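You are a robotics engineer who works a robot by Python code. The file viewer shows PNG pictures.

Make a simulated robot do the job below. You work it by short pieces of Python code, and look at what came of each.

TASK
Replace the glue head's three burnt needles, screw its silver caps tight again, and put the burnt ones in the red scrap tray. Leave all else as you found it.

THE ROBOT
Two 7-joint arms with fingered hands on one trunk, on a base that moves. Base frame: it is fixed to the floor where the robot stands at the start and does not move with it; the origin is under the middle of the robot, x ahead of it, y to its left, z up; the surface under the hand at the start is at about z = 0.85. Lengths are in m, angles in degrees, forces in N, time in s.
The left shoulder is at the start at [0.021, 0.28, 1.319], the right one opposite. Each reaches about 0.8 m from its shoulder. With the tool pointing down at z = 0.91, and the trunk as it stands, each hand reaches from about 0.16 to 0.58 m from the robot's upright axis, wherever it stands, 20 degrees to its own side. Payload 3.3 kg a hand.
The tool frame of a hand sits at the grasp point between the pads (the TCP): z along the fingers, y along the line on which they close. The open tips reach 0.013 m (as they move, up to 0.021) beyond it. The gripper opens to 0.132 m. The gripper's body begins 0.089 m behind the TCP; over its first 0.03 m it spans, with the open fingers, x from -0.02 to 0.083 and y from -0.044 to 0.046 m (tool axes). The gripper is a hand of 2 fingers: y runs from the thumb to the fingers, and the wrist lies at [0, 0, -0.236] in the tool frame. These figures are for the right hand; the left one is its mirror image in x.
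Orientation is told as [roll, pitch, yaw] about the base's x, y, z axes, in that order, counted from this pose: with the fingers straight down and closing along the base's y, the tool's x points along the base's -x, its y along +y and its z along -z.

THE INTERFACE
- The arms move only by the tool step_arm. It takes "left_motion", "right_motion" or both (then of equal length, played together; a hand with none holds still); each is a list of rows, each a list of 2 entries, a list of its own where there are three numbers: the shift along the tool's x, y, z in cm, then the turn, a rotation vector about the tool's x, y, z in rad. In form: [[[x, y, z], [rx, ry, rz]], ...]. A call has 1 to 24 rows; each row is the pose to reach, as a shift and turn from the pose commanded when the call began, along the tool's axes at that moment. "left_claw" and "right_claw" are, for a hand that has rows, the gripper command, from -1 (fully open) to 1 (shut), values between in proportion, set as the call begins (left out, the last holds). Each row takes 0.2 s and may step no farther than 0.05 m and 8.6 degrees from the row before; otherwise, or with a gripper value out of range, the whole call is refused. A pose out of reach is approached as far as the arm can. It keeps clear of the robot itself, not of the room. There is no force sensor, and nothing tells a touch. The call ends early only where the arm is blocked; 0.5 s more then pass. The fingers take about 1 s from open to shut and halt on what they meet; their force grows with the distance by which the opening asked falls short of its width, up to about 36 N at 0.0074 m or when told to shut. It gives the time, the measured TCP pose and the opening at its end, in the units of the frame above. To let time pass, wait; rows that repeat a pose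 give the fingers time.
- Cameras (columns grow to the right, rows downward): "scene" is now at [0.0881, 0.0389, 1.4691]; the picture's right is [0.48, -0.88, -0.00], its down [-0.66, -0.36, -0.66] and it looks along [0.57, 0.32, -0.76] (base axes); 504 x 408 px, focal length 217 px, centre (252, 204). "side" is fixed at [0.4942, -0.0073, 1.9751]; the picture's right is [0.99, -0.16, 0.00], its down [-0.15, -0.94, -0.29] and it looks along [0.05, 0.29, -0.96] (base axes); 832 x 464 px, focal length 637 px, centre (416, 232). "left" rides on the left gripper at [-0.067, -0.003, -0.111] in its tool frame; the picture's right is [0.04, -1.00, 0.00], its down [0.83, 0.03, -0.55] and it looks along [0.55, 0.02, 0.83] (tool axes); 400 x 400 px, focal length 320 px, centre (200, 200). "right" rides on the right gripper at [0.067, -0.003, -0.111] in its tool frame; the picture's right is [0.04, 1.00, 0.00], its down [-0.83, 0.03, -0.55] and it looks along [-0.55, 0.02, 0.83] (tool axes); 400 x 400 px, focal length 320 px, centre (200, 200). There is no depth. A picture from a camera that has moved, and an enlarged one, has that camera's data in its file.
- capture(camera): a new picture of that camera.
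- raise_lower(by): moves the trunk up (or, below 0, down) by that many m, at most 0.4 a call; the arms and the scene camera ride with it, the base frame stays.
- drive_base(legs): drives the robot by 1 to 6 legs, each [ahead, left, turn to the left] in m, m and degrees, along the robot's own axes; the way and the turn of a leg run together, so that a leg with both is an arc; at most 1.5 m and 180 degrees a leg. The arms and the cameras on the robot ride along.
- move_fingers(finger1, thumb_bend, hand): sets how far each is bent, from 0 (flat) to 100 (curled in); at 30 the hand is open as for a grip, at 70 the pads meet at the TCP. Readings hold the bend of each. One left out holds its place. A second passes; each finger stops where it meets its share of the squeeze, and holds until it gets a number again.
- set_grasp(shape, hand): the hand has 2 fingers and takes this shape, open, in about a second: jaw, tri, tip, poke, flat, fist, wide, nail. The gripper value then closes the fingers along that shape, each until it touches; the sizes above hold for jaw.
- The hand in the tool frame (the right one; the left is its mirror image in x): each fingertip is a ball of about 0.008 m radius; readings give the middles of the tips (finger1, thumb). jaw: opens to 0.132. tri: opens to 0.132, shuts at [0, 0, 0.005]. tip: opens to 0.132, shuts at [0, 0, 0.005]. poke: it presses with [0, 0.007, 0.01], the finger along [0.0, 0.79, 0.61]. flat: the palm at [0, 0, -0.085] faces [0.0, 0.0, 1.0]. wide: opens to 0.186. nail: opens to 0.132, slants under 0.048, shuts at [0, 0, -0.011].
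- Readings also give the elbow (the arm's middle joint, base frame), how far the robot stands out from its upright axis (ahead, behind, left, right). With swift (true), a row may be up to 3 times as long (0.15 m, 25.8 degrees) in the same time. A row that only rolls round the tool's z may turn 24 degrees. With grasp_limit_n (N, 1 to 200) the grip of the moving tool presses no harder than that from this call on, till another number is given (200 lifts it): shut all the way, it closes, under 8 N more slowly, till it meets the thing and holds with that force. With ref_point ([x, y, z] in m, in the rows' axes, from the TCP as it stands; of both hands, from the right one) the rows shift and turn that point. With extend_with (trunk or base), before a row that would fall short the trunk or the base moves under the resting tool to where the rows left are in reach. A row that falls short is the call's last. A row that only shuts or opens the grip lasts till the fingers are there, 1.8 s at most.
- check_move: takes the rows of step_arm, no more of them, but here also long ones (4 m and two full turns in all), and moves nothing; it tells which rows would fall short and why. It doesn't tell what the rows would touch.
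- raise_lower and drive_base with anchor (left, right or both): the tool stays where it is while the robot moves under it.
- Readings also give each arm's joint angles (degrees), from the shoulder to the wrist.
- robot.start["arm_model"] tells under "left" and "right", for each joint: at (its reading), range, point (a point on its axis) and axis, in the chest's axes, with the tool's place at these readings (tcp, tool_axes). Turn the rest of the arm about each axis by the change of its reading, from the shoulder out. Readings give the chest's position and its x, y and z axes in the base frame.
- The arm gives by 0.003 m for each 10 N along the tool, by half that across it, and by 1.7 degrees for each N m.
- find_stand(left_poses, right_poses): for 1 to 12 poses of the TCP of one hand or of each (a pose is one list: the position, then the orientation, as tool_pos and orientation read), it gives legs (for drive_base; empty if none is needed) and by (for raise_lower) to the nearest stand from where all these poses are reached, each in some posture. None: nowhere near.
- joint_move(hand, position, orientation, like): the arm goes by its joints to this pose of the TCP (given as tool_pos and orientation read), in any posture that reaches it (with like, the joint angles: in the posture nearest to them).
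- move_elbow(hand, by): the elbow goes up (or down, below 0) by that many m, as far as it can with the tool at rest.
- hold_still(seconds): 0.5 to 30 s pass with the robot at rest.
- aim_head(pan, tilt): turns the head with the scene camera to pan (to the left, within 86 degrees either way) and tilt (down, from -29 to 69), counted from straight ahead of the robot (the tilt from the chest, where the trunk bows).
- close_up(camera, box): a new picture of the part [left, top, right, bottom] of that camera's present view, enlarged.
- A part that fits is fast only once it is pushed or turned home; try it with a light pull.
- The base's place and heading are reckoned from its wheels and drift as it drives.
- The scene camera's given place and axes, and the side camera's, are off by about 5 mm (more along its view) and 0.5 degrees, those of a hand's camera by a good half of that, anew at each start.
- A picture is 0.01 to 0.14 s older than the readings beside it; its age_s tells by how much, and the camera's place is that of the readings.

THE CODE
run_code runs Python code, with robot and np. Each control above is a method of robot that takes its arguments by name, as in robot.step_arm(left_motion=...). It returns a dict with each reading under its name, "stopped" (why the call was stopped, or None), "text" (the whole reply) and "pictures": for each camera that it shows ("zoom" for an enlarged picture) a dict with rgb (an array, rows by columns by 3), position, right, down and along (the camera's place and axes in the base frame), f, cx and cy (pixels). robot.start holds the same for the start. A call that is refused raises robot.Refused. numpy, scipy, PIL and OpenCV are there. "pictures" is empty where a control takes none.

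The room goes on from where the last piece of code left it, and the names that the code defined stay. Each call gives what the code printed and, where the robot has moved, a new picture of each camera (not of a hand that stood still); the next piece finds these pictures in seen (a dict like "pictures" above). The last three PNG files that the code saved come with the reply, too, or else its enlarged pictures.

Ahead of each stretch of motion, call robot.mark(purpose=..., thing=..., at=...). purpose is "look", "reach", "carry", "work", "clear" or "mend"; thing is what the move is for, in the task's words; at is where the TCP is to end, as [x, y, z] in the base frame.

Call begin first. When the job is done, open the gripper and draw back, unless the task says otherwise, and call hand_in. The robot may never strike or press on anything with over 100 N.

Request:
begin()

```text
The code runs in /workdir/runs/start0.
t: 0.0
left_tool_pos: [0.4334, 0.3889, 1.1714]
left_orientation: [0.0, 0.1, 0.0]
left_width: 0.1318
left_shape: jaw
left_bend: [30.0, 30.0]
left_fingertips: [[0.0005, 0.0736, 0.0051], [-0.0003, -0.0748, 0.005]]
left_joint angles: [131.4, 35.5, -130.6, 77.9, -83.8, 34.3, -147.5]
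left_elbow: [0.2213, 0.4301, 1.4673]
right_tool_pos: [0.4522, -0.4331, 1.164]
right_orientation: [0.0, 0.1, 0.0]
right_width: 0.1321
right_shape: jaw
right_bend: [30.0, 30.0]
right_fingertips: [[0.0001, 0.0729, 0.005], [0.0004, -0.0741, 0.0045]]
right_joint angles: [132.6, 2.7, 136.7, 76.0, 51.8, 51.9, 101.3]
right_elbow: [0.2508, -0.3149, 1.4985]
trunk travel left (down, up): [-0.6, 0.161]
robot x, y, heading: [-0.0052, -0.0035, 0.1]
stands out: [0.525, 0.28, 0.508, 0.516]
chest position: [0.0059, 0.0002, 1.3176]
chest axes: [[1.0, 0.0, -0.009], [0.0, 1.0, -0.0002], [0.009, 0.0002, 1.0]]
head pan, tilt: [28.7, 48.8]
at 0 s; pictures: scene, right, left, side
```

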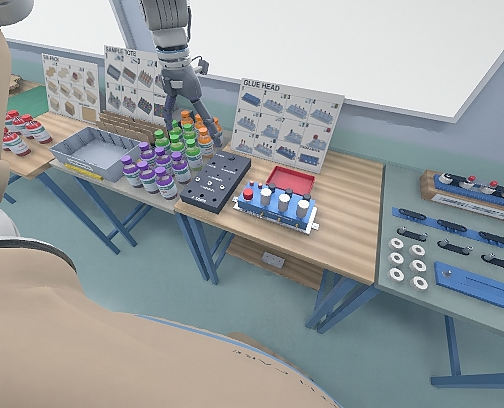

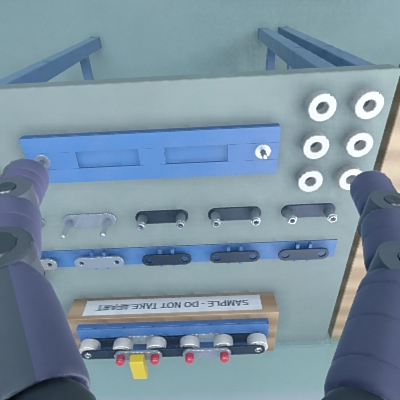

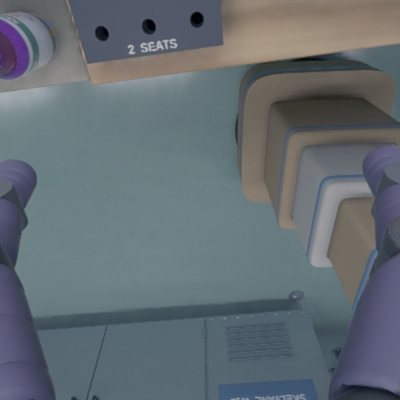

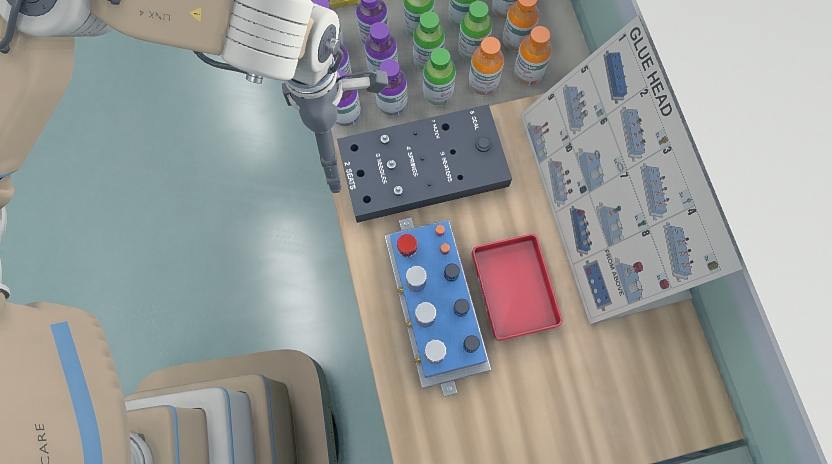

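```python
from PIL import Image
import json
print(robot.start.keys())
print(robot.start["arm_model"])
def zoom(cam, box, name):
    r = robot.close_up(camera=cam, box=box)
    p = r["pictures"]["zoom"]
    Image.fromarray(p["rgb"]).save(name)
    print(name, p["rgb"].shape, {k:v for k,v in p.items() if k!='rgb'})
    return p
z1=zoom("side",[510,10,760,330],"a.png")
z2=zoom("side",[370,205,570,405],"b.png")
z3=zoom("side",[330,90,520,230],"c.png")
```

```text
dict_keys(['stopped', 'text', 't', 'left_tool_pos', 'left_orientation', 'left_width', 'left_shape', 'left_bend', 'left_fingertips', 'left_joint angles', 'left_elbow', 'right_tool_pos', 'right_orientation', 'right_width', 'right_shape', 'right_bend', 'right_fingertips', 'right_joint angles', 'right_elbow', 'trunk travel left (down, up)', 'robot x, y, heading', 'stands out', 'chest position', 'chest axes', 'head pan, tilt', 'pictures', 'arm_model'])
{'left': {'at': [131.36, 35.46, -130.63, 77.95, -83.83, 34.29, -147.5], 'range': [[-66.0, 170.0], [-23.0, 147.0], [-147.0, 147.0], [2.0, 144.0], [-84.0, 84.0], [-115.0, 115.0], [-172.0, 172.0]], 'point': [[0.0146, 0.2139, 0.001], [0.0146, 0.2799, 0.001], [0.0678, 0.3306, 0.0483], [0.2136, 0.4314, 0.153], [0.3986, 0.3554, 0.1537], [0.4208, 0.389, 0.0956], [0.4215, 0.3891, 0.0406]], 'axis': [[0.0, -1.0, -0.0002], [-0.6638, -0.0002, 0.7479], [-0.6091, -0.5801, -0.5408], [0.2212, 0.5306, -0.8183], [-0.4366, -0.6964, -0.5696], [-0.8432, 0.5376, -0.0108], [-0.0132, -0.0005, 0.9999]], 'slides': [False, False, False, False, False, False, False], 'tcp': [0.4239, 0.3892, -0.1408], 'tool_axes': [[-0.9999, 0.0003, -0.0132], [0.0003, 1.0, 0.0005], [0.0132, 0.0005, -0.9999]]}, 'right': {'at': [132.61, 2.67, 136.74, 75.96, 51.85, 51.89, 101.34], 'range': [[-66.0, 170.0], [-23.0, 147.0],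 [-147.0, 147.0], [2.0, 144.0], [-84.0, 84.0], [-115.0, 115.0], [-172.0, 172.0]], 'point': [[0.0146, -0.2144, 0.0009], [0.0146, -0.2805, 0.0009], [0.0786, -0.2846, 0.0602], [0.2413, -0.3135, 0.1829], [0.384, -0.4438, 0.1312], [0.4391, -0.4328, 0.0882], [0.4397, -0.4328, 0.0332]], 'axis': [[0.0, -1.0, -0.0002], [0.6799, 0.0002, -0.7333], [0.7325, -0.0467, 0.6792], [0.4908, 0.7276, -0.4793], [0.5961, 0.1207, 0.7938], [-0.1964, 0.9805, -0.0016], [0.0115, 0.0007, -0.9999]], 'slides': [False, False, False, False, False, False, False], 'tcp': [0.4418, -0.4327, -0.1481], 'tool_axes': [[-0.9999, 0.0002, -0.0115], [0.0001, 1.0, 0.0007], [0.0115, 0.0007, -0.9999]]}}
a.png (464, 832, 3) {'position': array([ 0.4942, -0.0073,  1.9751]), 'right': array([ 0.987 , -0.1607,  0.    ]), 'down': array([-0.1538, -0.9445, -0.2903]), 'along': array([ 0.0467,  0.2865, -0.9569]), 'f': 924.3, 'cx': 228.8, 'cy': 321.9, 'age_s': 0.053}
b.png (464, 832, 3) {'position': array([ 0.4942, -0.0073,  1.9751]), 'right': array([ 0.987 , -0.1607,  0.    ]), 'down': array([-0.1538, -0.9445, -0.2903]), 'along': array([ 0.0467,  0.2865, -0.9569]), 'f': 1478.8, 'cx': 290.7, 'cy': 62.6, 'age_s': 0.053}
c.png (464, 832, 3) {'position': array([ 0.4942, -0.0073,  1.9751]), 'right': array([ 0.987 , -0.1607,  0.    ]), 'down': array([-0.1538, -0.9445, -0.2903]), 'along': array([ 0.0467,  0.2865, -0.9569]), 'f': 2112.6, 'cx': 386.2, 'cy': 470.6, 'age_s': 0.053}
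at 0 s; pictures: a.png, b.png, c.png
```

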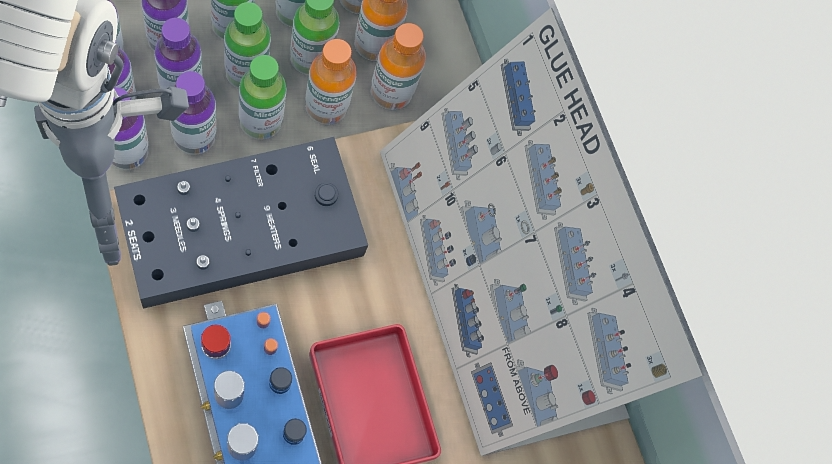

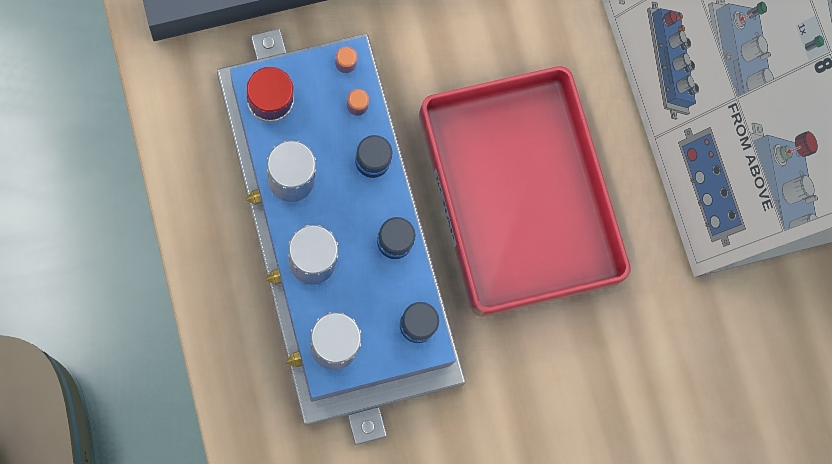

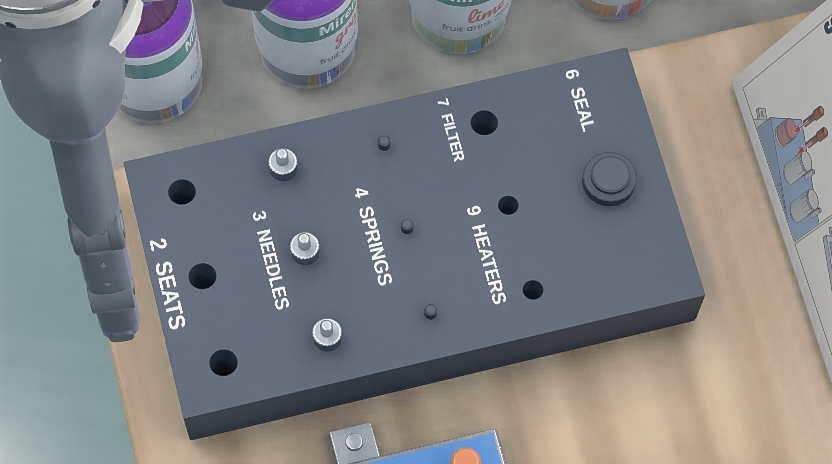

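```python
z1=zoom("scene",[228,72,352,172],"a.png")
z2=zoom("scene",[225,165,325,245],"b.png")
z3=zoom("scene",[175,145,260,220],"c.png")
```

```text
a.png (408, 504, 3) {'position': array([0.0881, 0.0389, 1.4691]), 'right': array([ 0.4803, -0.8771, -0.0018]), 'down': array([-0.6629, -0.3617, -0.6555]), 'along': array([ 0.5743,  0.316 , -0.7552]), 'f': 882.0, 'cx': 97.5, 'cy': 537.3, 'age_s': 0.026}
b.png (408, 504, 3) {'position': array([0.0881, 0.0389, 1.4691]), 'right': array([ 0.4803, -0.8771, -0.0018]), 'down': array([-0.6629, -0.3617, -0.6555]), 'along': array([ 0.5743,  0.316 , -0.7552]), 'f': 1093.6, 'cx': 136.1, 'cy': 199.0, 'age_s': 0.026}
c.png (408, 504, 3) {'position': array([0.0881, 0.0389, 1.4691]), 'right': array([ 0.4803, -0.8771, -0.0018]), 'down': array([-0.6629, -0.3617, -0.6555]), 'along': array([ 0.5743,  0.316 , -0.7552]), 'f': 1180.4, 'cx': 439.7, 'cy': 321.0, 'age_s': 0.026}
at 0 s; pictures: a.png, b.png, c.png
```

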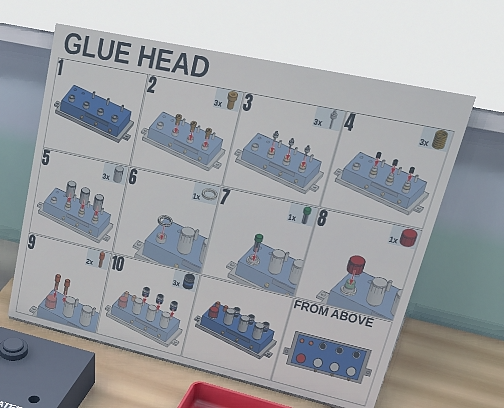

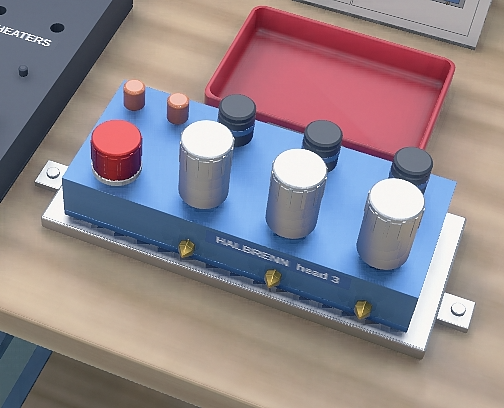

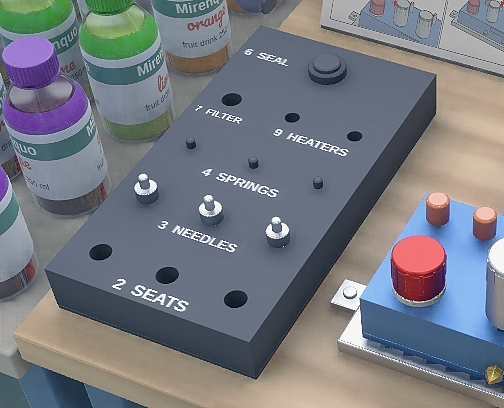

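```python
def zoomup(cam, box, name, s=2):
    r = robot.close_up(camera=cam, box=box)
    p = r["pictures"]["zoom"]
    im=Image.fromarray(p["rgb"])
    im.resize((im.width*s, im.height*s), Image.LANCZOS).save(name)
    return p
z1=zoomup("scene",[260,88,316,128],"a.png")
z2=zoomup("scene",[295,95,345,133],"b.png")
z3=zoomup("scene",[234,102,284,140],"c.png")
```

```text
at 0 s; pictures: a.png, b.png, c.png
```

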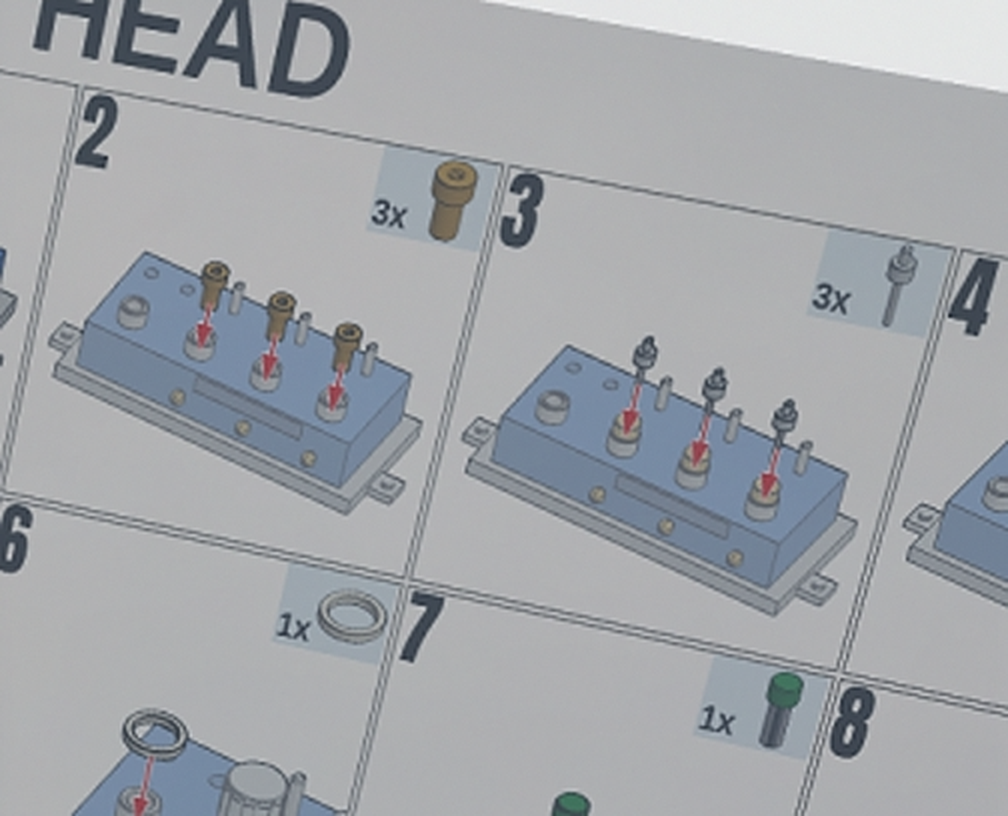

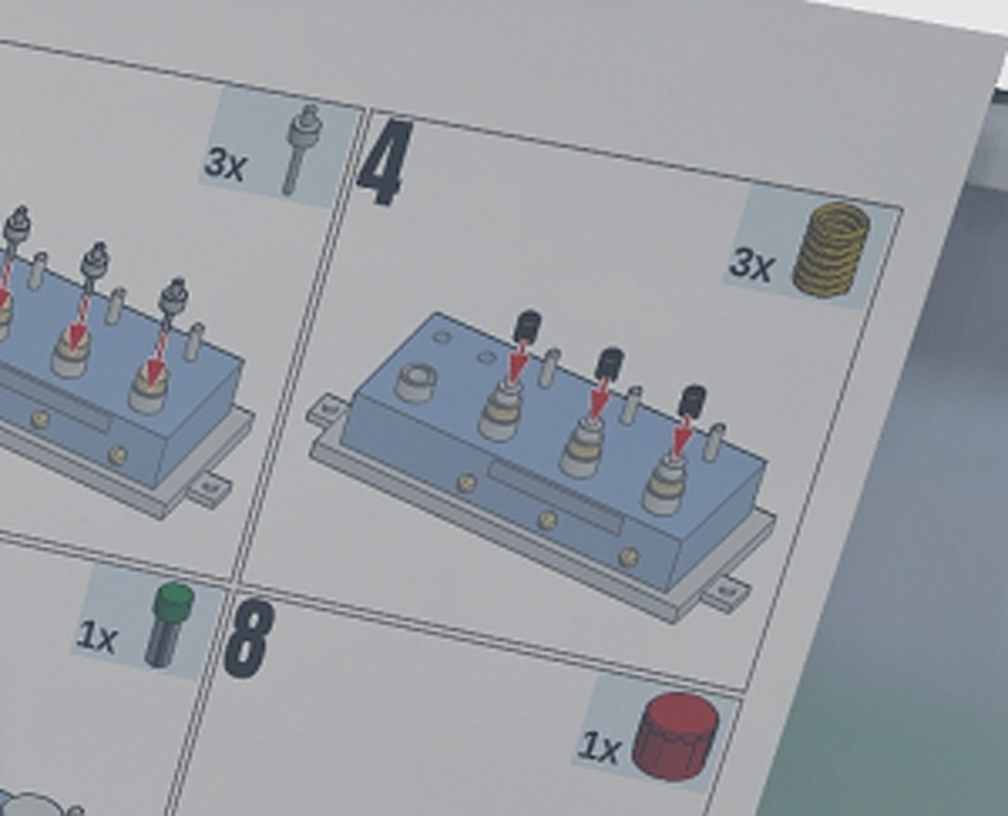

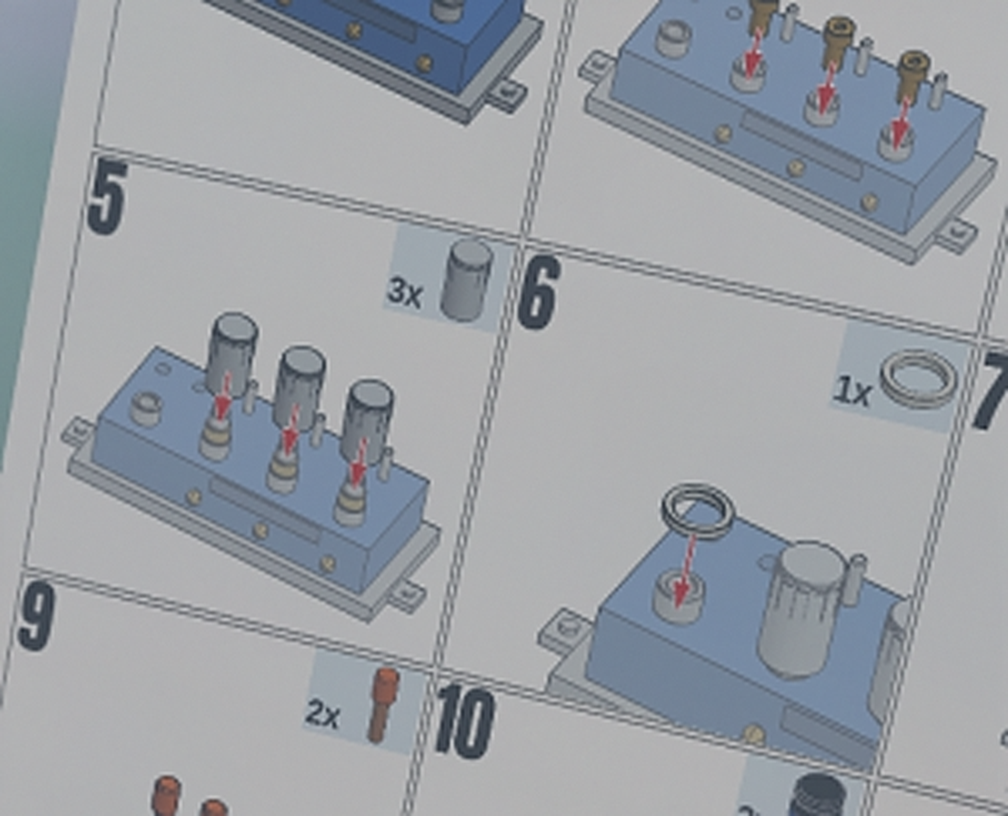

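```python
z1=zoomup("side",[600,95,740,215],"a.png")
z2=zoomup("side",[610,170,750,290],"b.png")
z3=zoomup("scene",[190,165,235,200],"c.png")
```

```text
at 0 s; pictures: a.png, b.png, c.png
```

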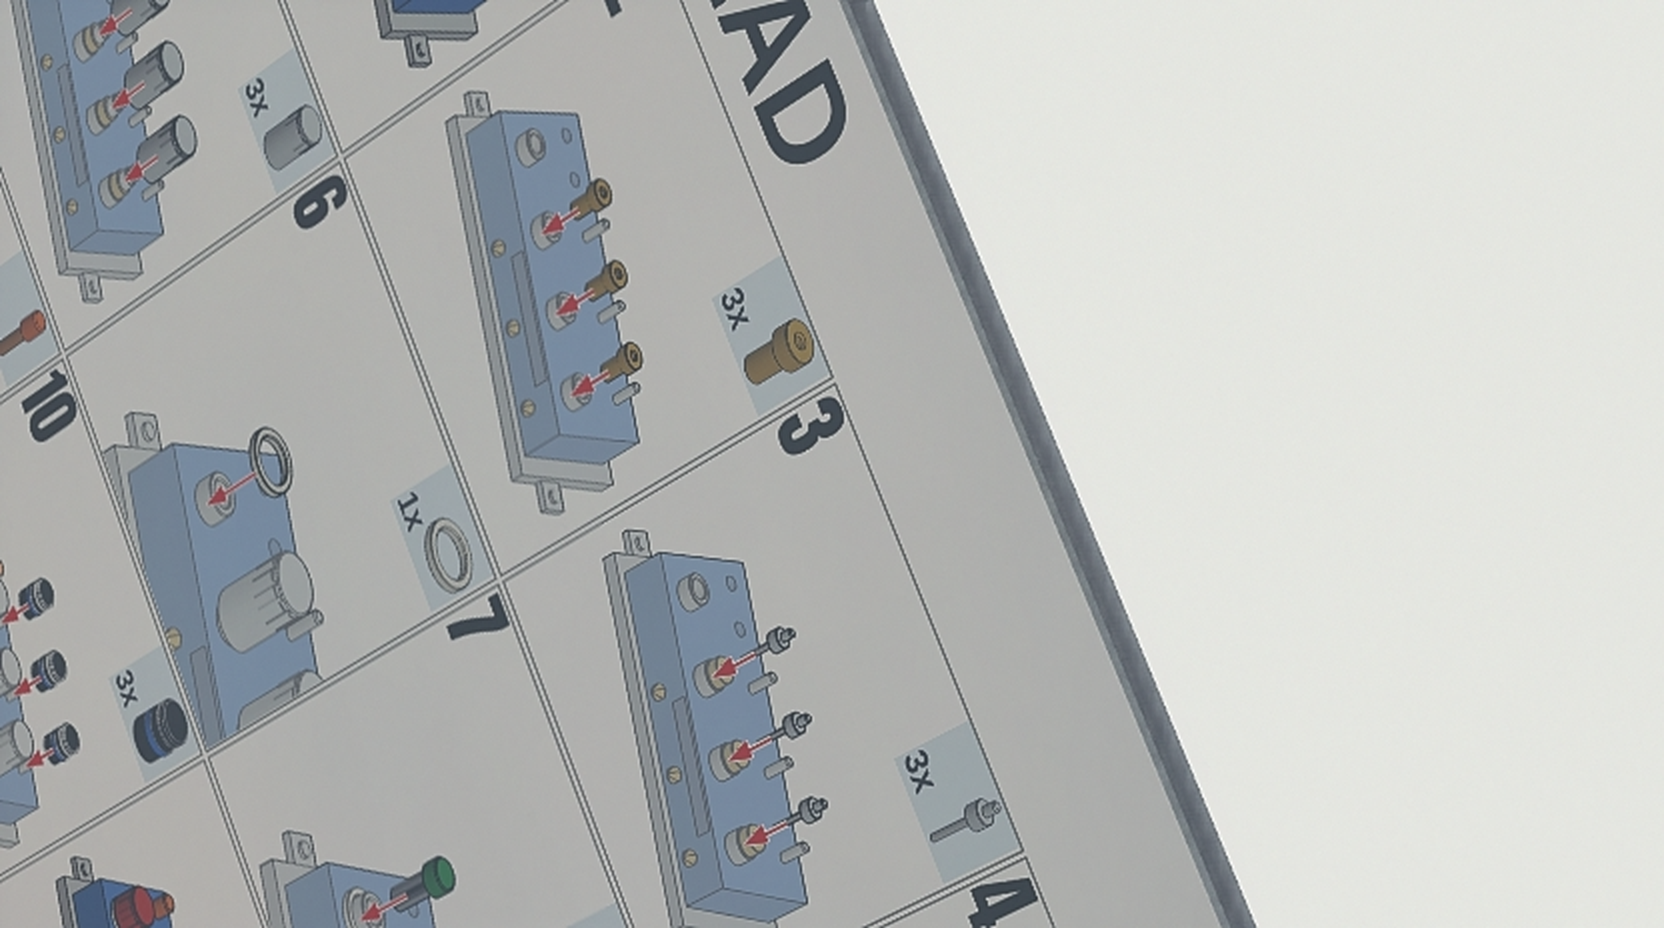

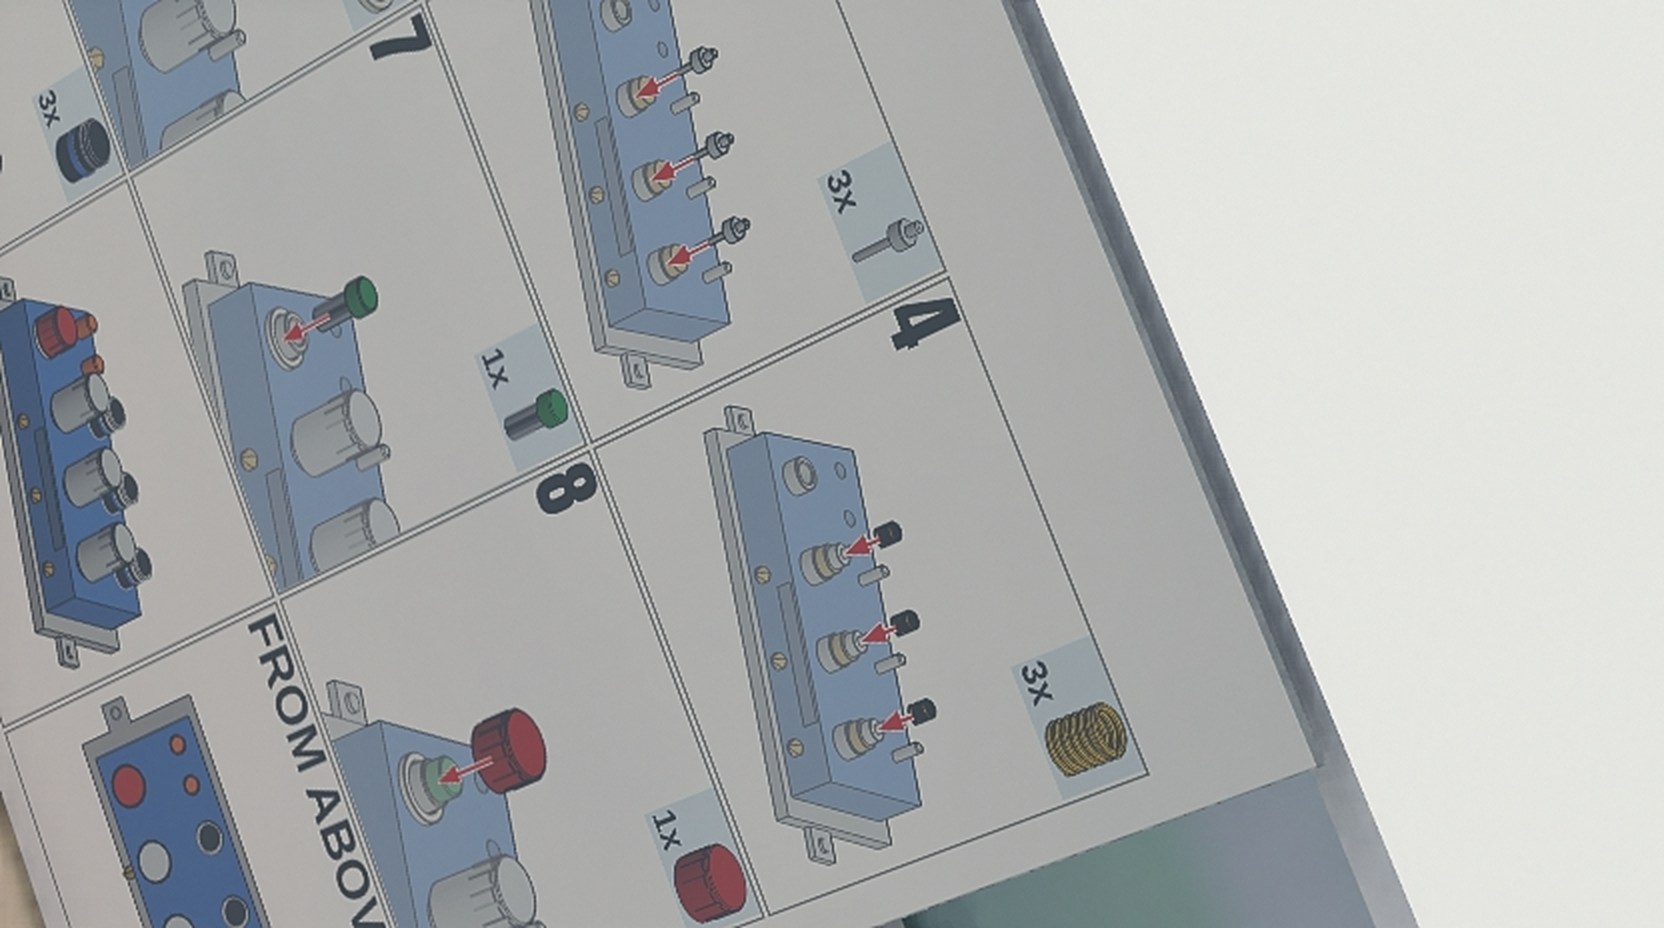

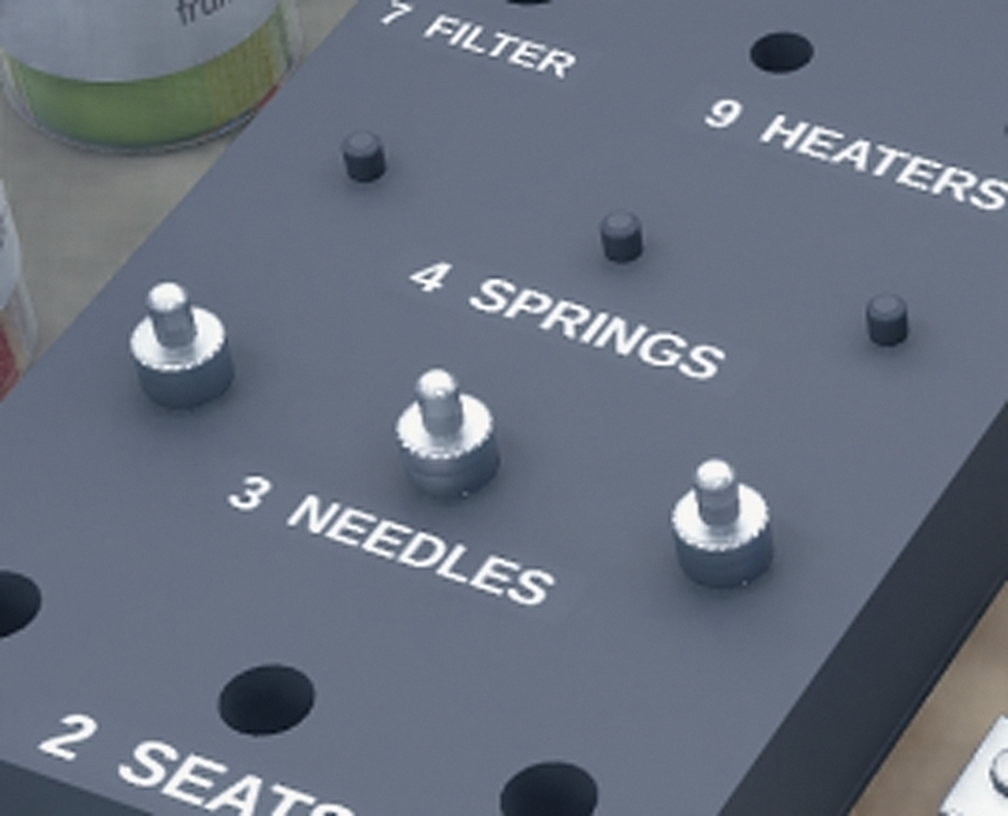

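```python
import cv2
from scipy.spatial.transform import Rotation as Rot
np.set_printoptions(precision=4, suppress=True, linewidth=150)
def ray(p,u,v):
    d=np.array(p['along'])+np.array(p['right'])*(u-p['cx'])/p['f']+np.array(p['down'])*(v-p['cy'])/p['f']
    return np.array(p['position'],float), d/np.linalg.norm(d)
def onz(p,u,v,z):
    o,d=ray(p,u,v); return o+d*(z-o[2])/d[2]
def proj(p,X):
    q=np.array(X)-p['position']; w=q@p['along']
    return np.array([p['cx']+p['f']*(q@p['right'])/w, p['cy']+p['f']*(q@p['down'])/w])
def tri(*obs):
    A=np.zeros((3,3));b=np.zeros(3)
    rs=[ray(*o) for o in obs]
    for o,d in rs:
        M=np.eye(3)-np.outer(d,d);A+=M;b+=M@o
    X=np.linalg.solve(A,b)
    return X,[float(np.linalg.norm(np.cross(X-o,d))) for o,d in rs]
def zm(cam,box):
    return robot.close_up(camera=cam, box=box)["pictures"]["zoom"]
def save(p,name,s=1):
    im=Image.fromarray(p["rgb"] if isinstance(p,dict) else p)
    if s!=1: im=im.resize((int(im.width*s), int(im.height*s)), Image.LANCZOS)
    im.save(name)
S1=zm("side",[355,228,495,306]); save(S1,"a.png")
S2=zm("side",[370,296,510,374]); save(S2,"b.png")
C1=zm("scene",[234,175,318,243]); save(C1,"c.png",2)
```

```text
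at 0 s; pictures: a.png, b.png, c.png
```

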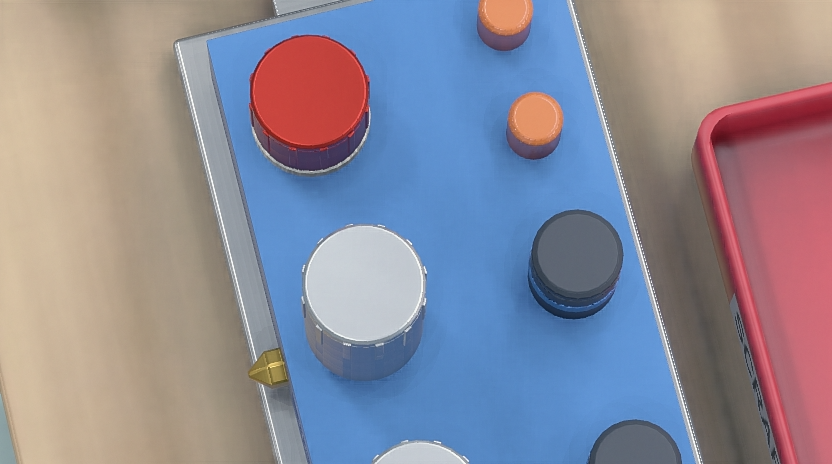

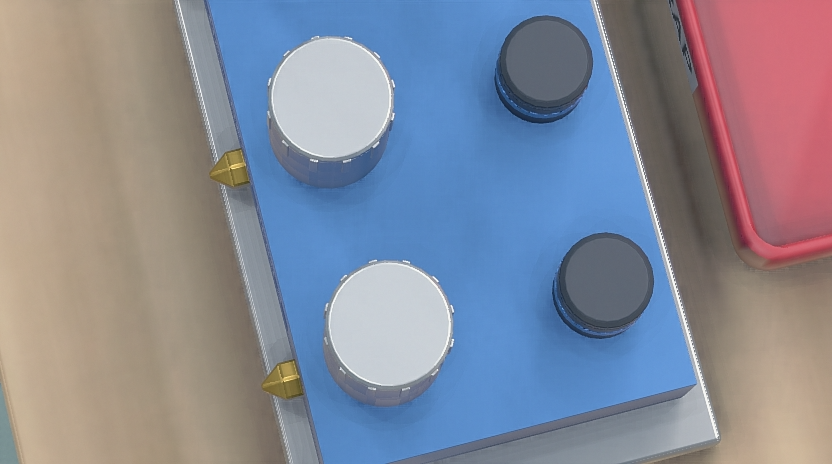

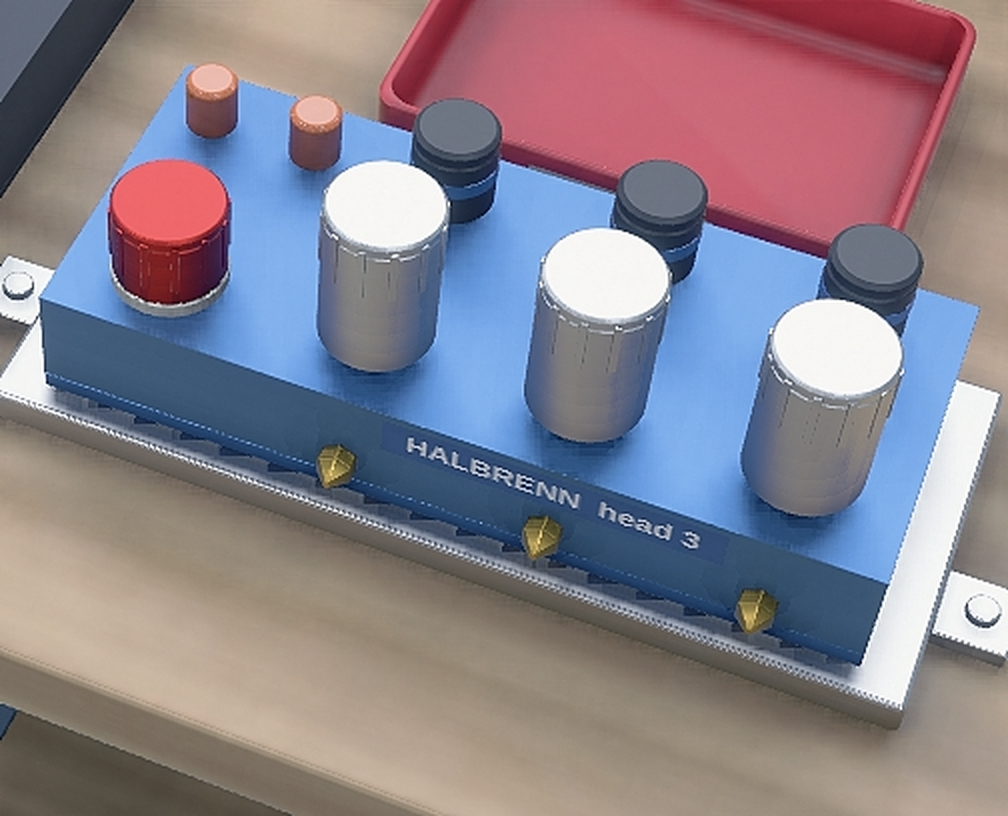

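```python
pts={'red':((S1,310,92),(C1,170/2,202/2)),
'cap1':((S1,365,284),(C1,385/2,205/2)),
'cap2':((S2,331.5,97.5),(C1,605/2,274/2)),
'cap3':((S2,389,323),(C1,836/2,346/2)),
'blk1':((S1,577,251),(C1,457/2,125/2)),
'blk2':((S2,546,60),(C1,662/2,187/2)),
'blk3':((S2,607,277),(C1,875/2,252/2)),
'or2':((S1,536,117),(C1,316/2,110/2)),
'cornerFL':((S1,208,41),(C1,41/2,298/2)),
'cornerBR':((S2,695,385),(C1,980/2,308/2)),
'plateFL':((S1,175,42),(C1,-2/2,392/2)),
'plateBR':((S2,719,439),(C1,997/2,394/2)),
'noz3':((S2,263,383),(C1,752/2,632/2)),
}
P={}
for k,o in pts.items():
    X,e=tri(*o);P[k]=X;print(k,X,np.round(e,4))
S3=zm("side",[335,126,475,204]); save(S3,"a.png")
C3=zm("scene",[178,150,262,218]); save(C3,"b.png",2)
S4=zm("side",[440,225,640,345]); save(S4,"c.png")
```

```text
red [0.5252 0.2881 0.9484] [0.0054 0.0054]
cap1 [0.531  0.2256 0.9727] [0.0055 0.0055]
cap2 [0.5365 0.1649 0.972 ] [0.0056 0.0056]
cap3 [0.5419 0.1039 0.9715] [0.0057 0.0057]
blk1 [0.5918 0.2313 0.9476] [0.0056 0.0056]
blk2 [0.5973 0.1702 0.9469] [0.006 0.006]
blk3 [0.6033 0.1097 0.9455] [0.006 0.006]
or2 [0.588  0.2742 0.937 ] [0.0058 0.0058]
cornerFL [0.4992 0.3162 0.9193] [0.0052 0.0052]
cornerBR [0.625  0.0801 0.9169] [0.0063 0.0063]
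plateFL [0.4897 0.3283 0.8812] [0.0045 0.0045]
plateBR [0.6339 0.0679 0.876 ] [0.0069 0.0069]
noz3 [0.5079 0.101  0.8909] [0.005 0.005]
at 0 s; pictures: a.png, b.png, c.png
```

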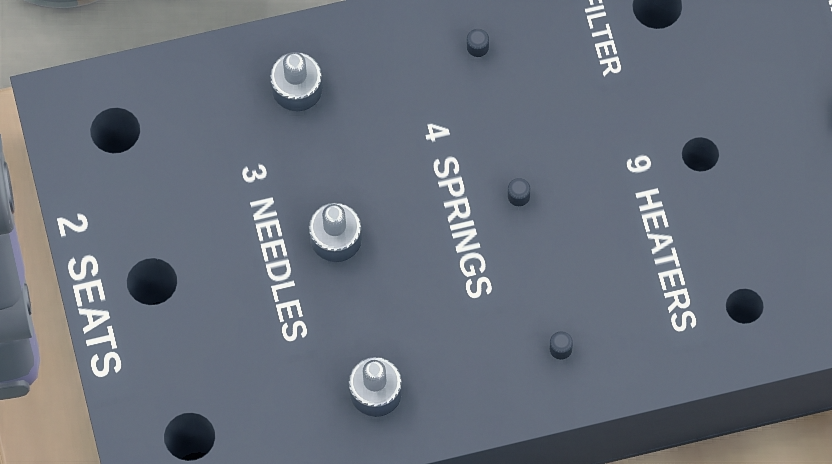

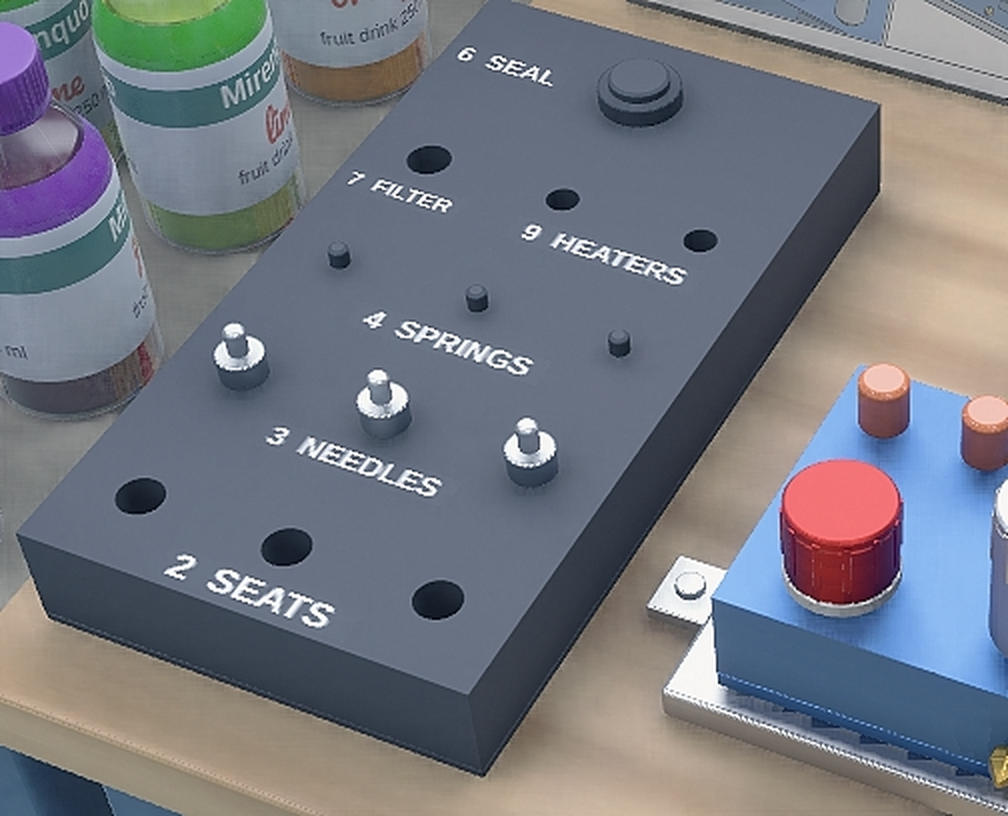

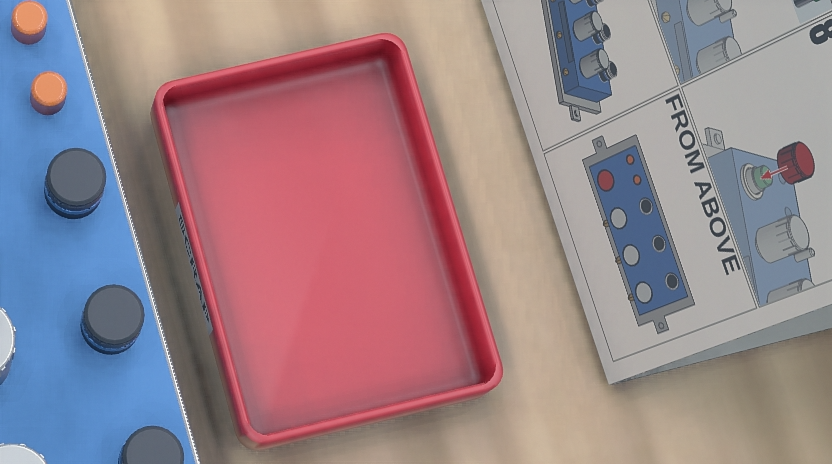

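```python
pts2={'n1tip':((S3,294,61),(C3,233/2,329/2)),
'n2tip':((S3,334,212),(C3,378/2,376/2)),
'n3tip':((S3,374.5,367),(C3,527/2,425/2)),
'n1col':((S3,296,75),(C3,238/2,353/2)),
'n3col':((S3,375,381),(C3,530/2,452/2)),
'peg1':((S3,477,39),(C3,338/2,248/2)),
'peg2':((S3,518.5,188),(C3,476/2,291/2)),
'peg3':((S3,561,341),(C3,619/2,336/2)),
'h1':((S3,115.5,130),(C3,140/2,496/2)),
'h2':((S3,152,281),(C3,286/2,547/2)),
'h3':((S3,189.5,436),(C3,438/2,599/2)),
'heat1':((S3,700,154),(C3,562/2,199/2)),
'heat2':((S3,744.5,306),(C3,700/2,240/2)),
'trayc':((S3,11,76),(C3,17/2,535/2)),
'scrapFL':((S4,158,88),(C1,385/2,90/2)),
'scrapBR':((S4,497,383),(C1,968/2,22/2)),
}
for k,o in pts2.items():
    X,e=tri(*o);P[k]=X;print(k,X,np.round(e,4))
print(robot.start['text'])
for k in ['cap1','cap3','n1tip','n3tip']:
    for yaw in [-90,0,90,180]:
        print(k,yaw,robot.find_stand(left_poses=[list(P[k])+[0,0,yaw]])['text'].replace('\n',' | '))
```

```text
n1tip [0.5161 0.4973 0.9299] [0.0052 0.0052]
n2tip [0.521  0.4469 0.9289] [0.005 0.005]
n3tip [0.5256 0.3964 0.9278] [0.0049 0.0049]
n1col [0.5162 0.4977 0.9197] [0.0054 0.0054]
n3col [0.5254 0.3964 0.9167] [0.0051 0.0051]
peg1 [0.5729 0.5018 0.9178] [0.0055 0.0055]
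peg2 [0.5776 0.4514 0.9169] [0.0056 0.0056]
peg3 [0.5823 0.4008 0.9159] [0.0055 0.0055]
h1 [0.4592 0.4923 0.9107] [0.0051 0.0051]
h2 [0.4636 0.4416 0.91  ] [0.0051 0.0051]
h3 [0.4681 0.3906 0.9098] [0.0051 0.0051]
heat1 [0.6346 0.4566 0.911 ] [0.006 0.006]
heat2 [0.6393 0.4057 0.9103] [0.006 0.006]
trayc [0.4299 0.5153 0.9096] [0.0046 0.0046]
scrapFL [0.6398 0.2754 0.9015] [0.0057 0.0057]
scrapBR [0.7625 0.1228 0.8979] [0.0076 0.0076]
t: 0.0
left_tool_pos: [0.4334, 0.3889, 1.1714]
left_orientation: [0.0, 0.1, 0.0]
left_width: 0.1318
left_shape: jaw
left_bend: [30.0, 30.0]
left_fingertips: [[0.0005, 0.0736, 0.0051], [-0.0003, -0.0748, 0.005]]
left_joint angles: [131.4, 35.5, -130.6, 77.9, -83.8, 34.3, -147.5]
left_elbow: [0.2213, 0.4301, 1.4673]
right_tool_pos: [0.4522, -0.4331, 1.164]
right_orientation: [0.0, 0.1, 0.0]
right_width: 0.1321
right_shape: jaw
right_bend: [30.0, 30.0]
right_fingertips: [[0.0001, 0.0729, 0.005], [0.0004, -0.0741, 0.0045]]
right_joint angles: [132.6, 2.7, 136.7, 76.0, 51.8, 51.9, 101.3]
right_elbow: [0.2508, -0.3149, 1.4985]
trunk travel left (down, up): [-0.6, 0.161]
robot x, y, heading: [-0.0052, -0.0035, 0.1]
stands out: [0.525, 0.28, 0.508, 0.516]
chest position: [0.0059, 0.0002, 1.3176]
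chest axes: [[1.0, 0.0, -0.009], [0.0, 1.0, -0.0002], [0.009, 0.0002, 1.0]]
head pan, tilt: [28.7, 48.8]
cap1 -90 legs: [[0.075, 0.0, 0.0]] | by: 0.0
cap1 0 legs: [[0.075, 0.0, 0.0]] | by: 0.0
cap1 90 legs: [[0.075, 0.0, 0.0]] | by: 0.0
cap1 180 legs: [[0.075, 0.0, 0.0]] | by: 0.0
cap3 -90 legs: [[0.15, 0.0, 0.0]] | by: 0.0
cap3 0 legs: [[0.15, 0.0, 0.0]] | by: 0.0
cap3 90 legs: [[0.15, 0.0, 0.0]] | by: 0.0
cap3 180 legs: [[0.15, 0.0, 0.0]] | by: 0.0
n1tip -90 legs: [[0.15, 0.0, 0.0]] | by: 0.0
n1tip 0 legs: [[0.15, 0.0, 0.0]] | by: 0.0
n1tip 90 legs: [[0.15, 0.0, 0.0]] | by: 0.0
n1tip 180 legs: [[0.15, 0.0, 0.0]] | by: 0.0
n3tip -90 legs: [[0.075, 0.0, 0.0]] | by: -0.1
n3tip 0 legs: [[0.075, 0.0, 0.0]] | by: -0.1
n3tip 90 legs: [[0.075, 0.0, 0.0]] | by: -0.1
n3tip 180 legs: [[0.075, 0.0, 0.0]] | by: -0.1
at 0 s; pictures: scene, side
```

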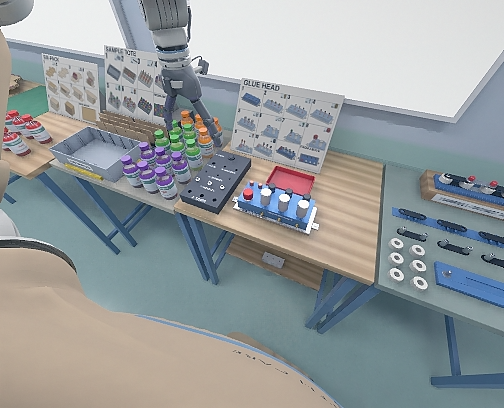

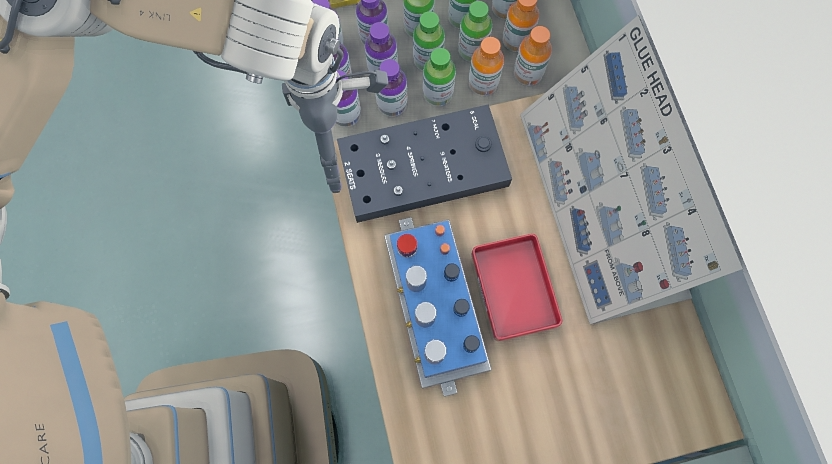

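```python
A=zm("scene",[150,180,390,374]); save(A,"a.png",2)
B=zm("scene",[130,40,260,200]); save(B,"b.png",2)
Cc=zm("side",[270,0,560,162]); save(Cc,"c.png",1.5)
sd=robot.start['pictures']['side']; sc=robot.start['pictures']['scene']
for z in [0.05,0.15,0.25,0.3]:
    print(z,onz(sd,338,430,z),onz(sd,320,365,z))
print('table edge',onz(sd,340,220,0.868),onz(sd,393,460,0.868))
print('legs',onz(sc,213,284,0),onz(sc,310,327,0),onz(sc,322,332,0))
```

```text
0.05 [0.2702 0.0162 0.05  ] [0.2406 0.2077 0.05  ]
0.15 [0.2818 0.015  0.15  ] [0.2538 0.1965 0.15  ]
0.25 [0.2934 0.0137 0.25  ] [0.2669 0.1853 0.25  ]
0.3 [0.2993 0.0131 0.3   ] [0.2735 0.1798 0.3   ]
table edge [0.415  0.3691 0.868 ] [ 0.4484 -0.0548  0.868 ]
legs [0.4472 0.5406 0.    ] [ 0.5142 -0.122   0.    ] [ 0.523  -0.1929  0.    ]
at 0 s; pictures: a.png, b.png, c.png
```

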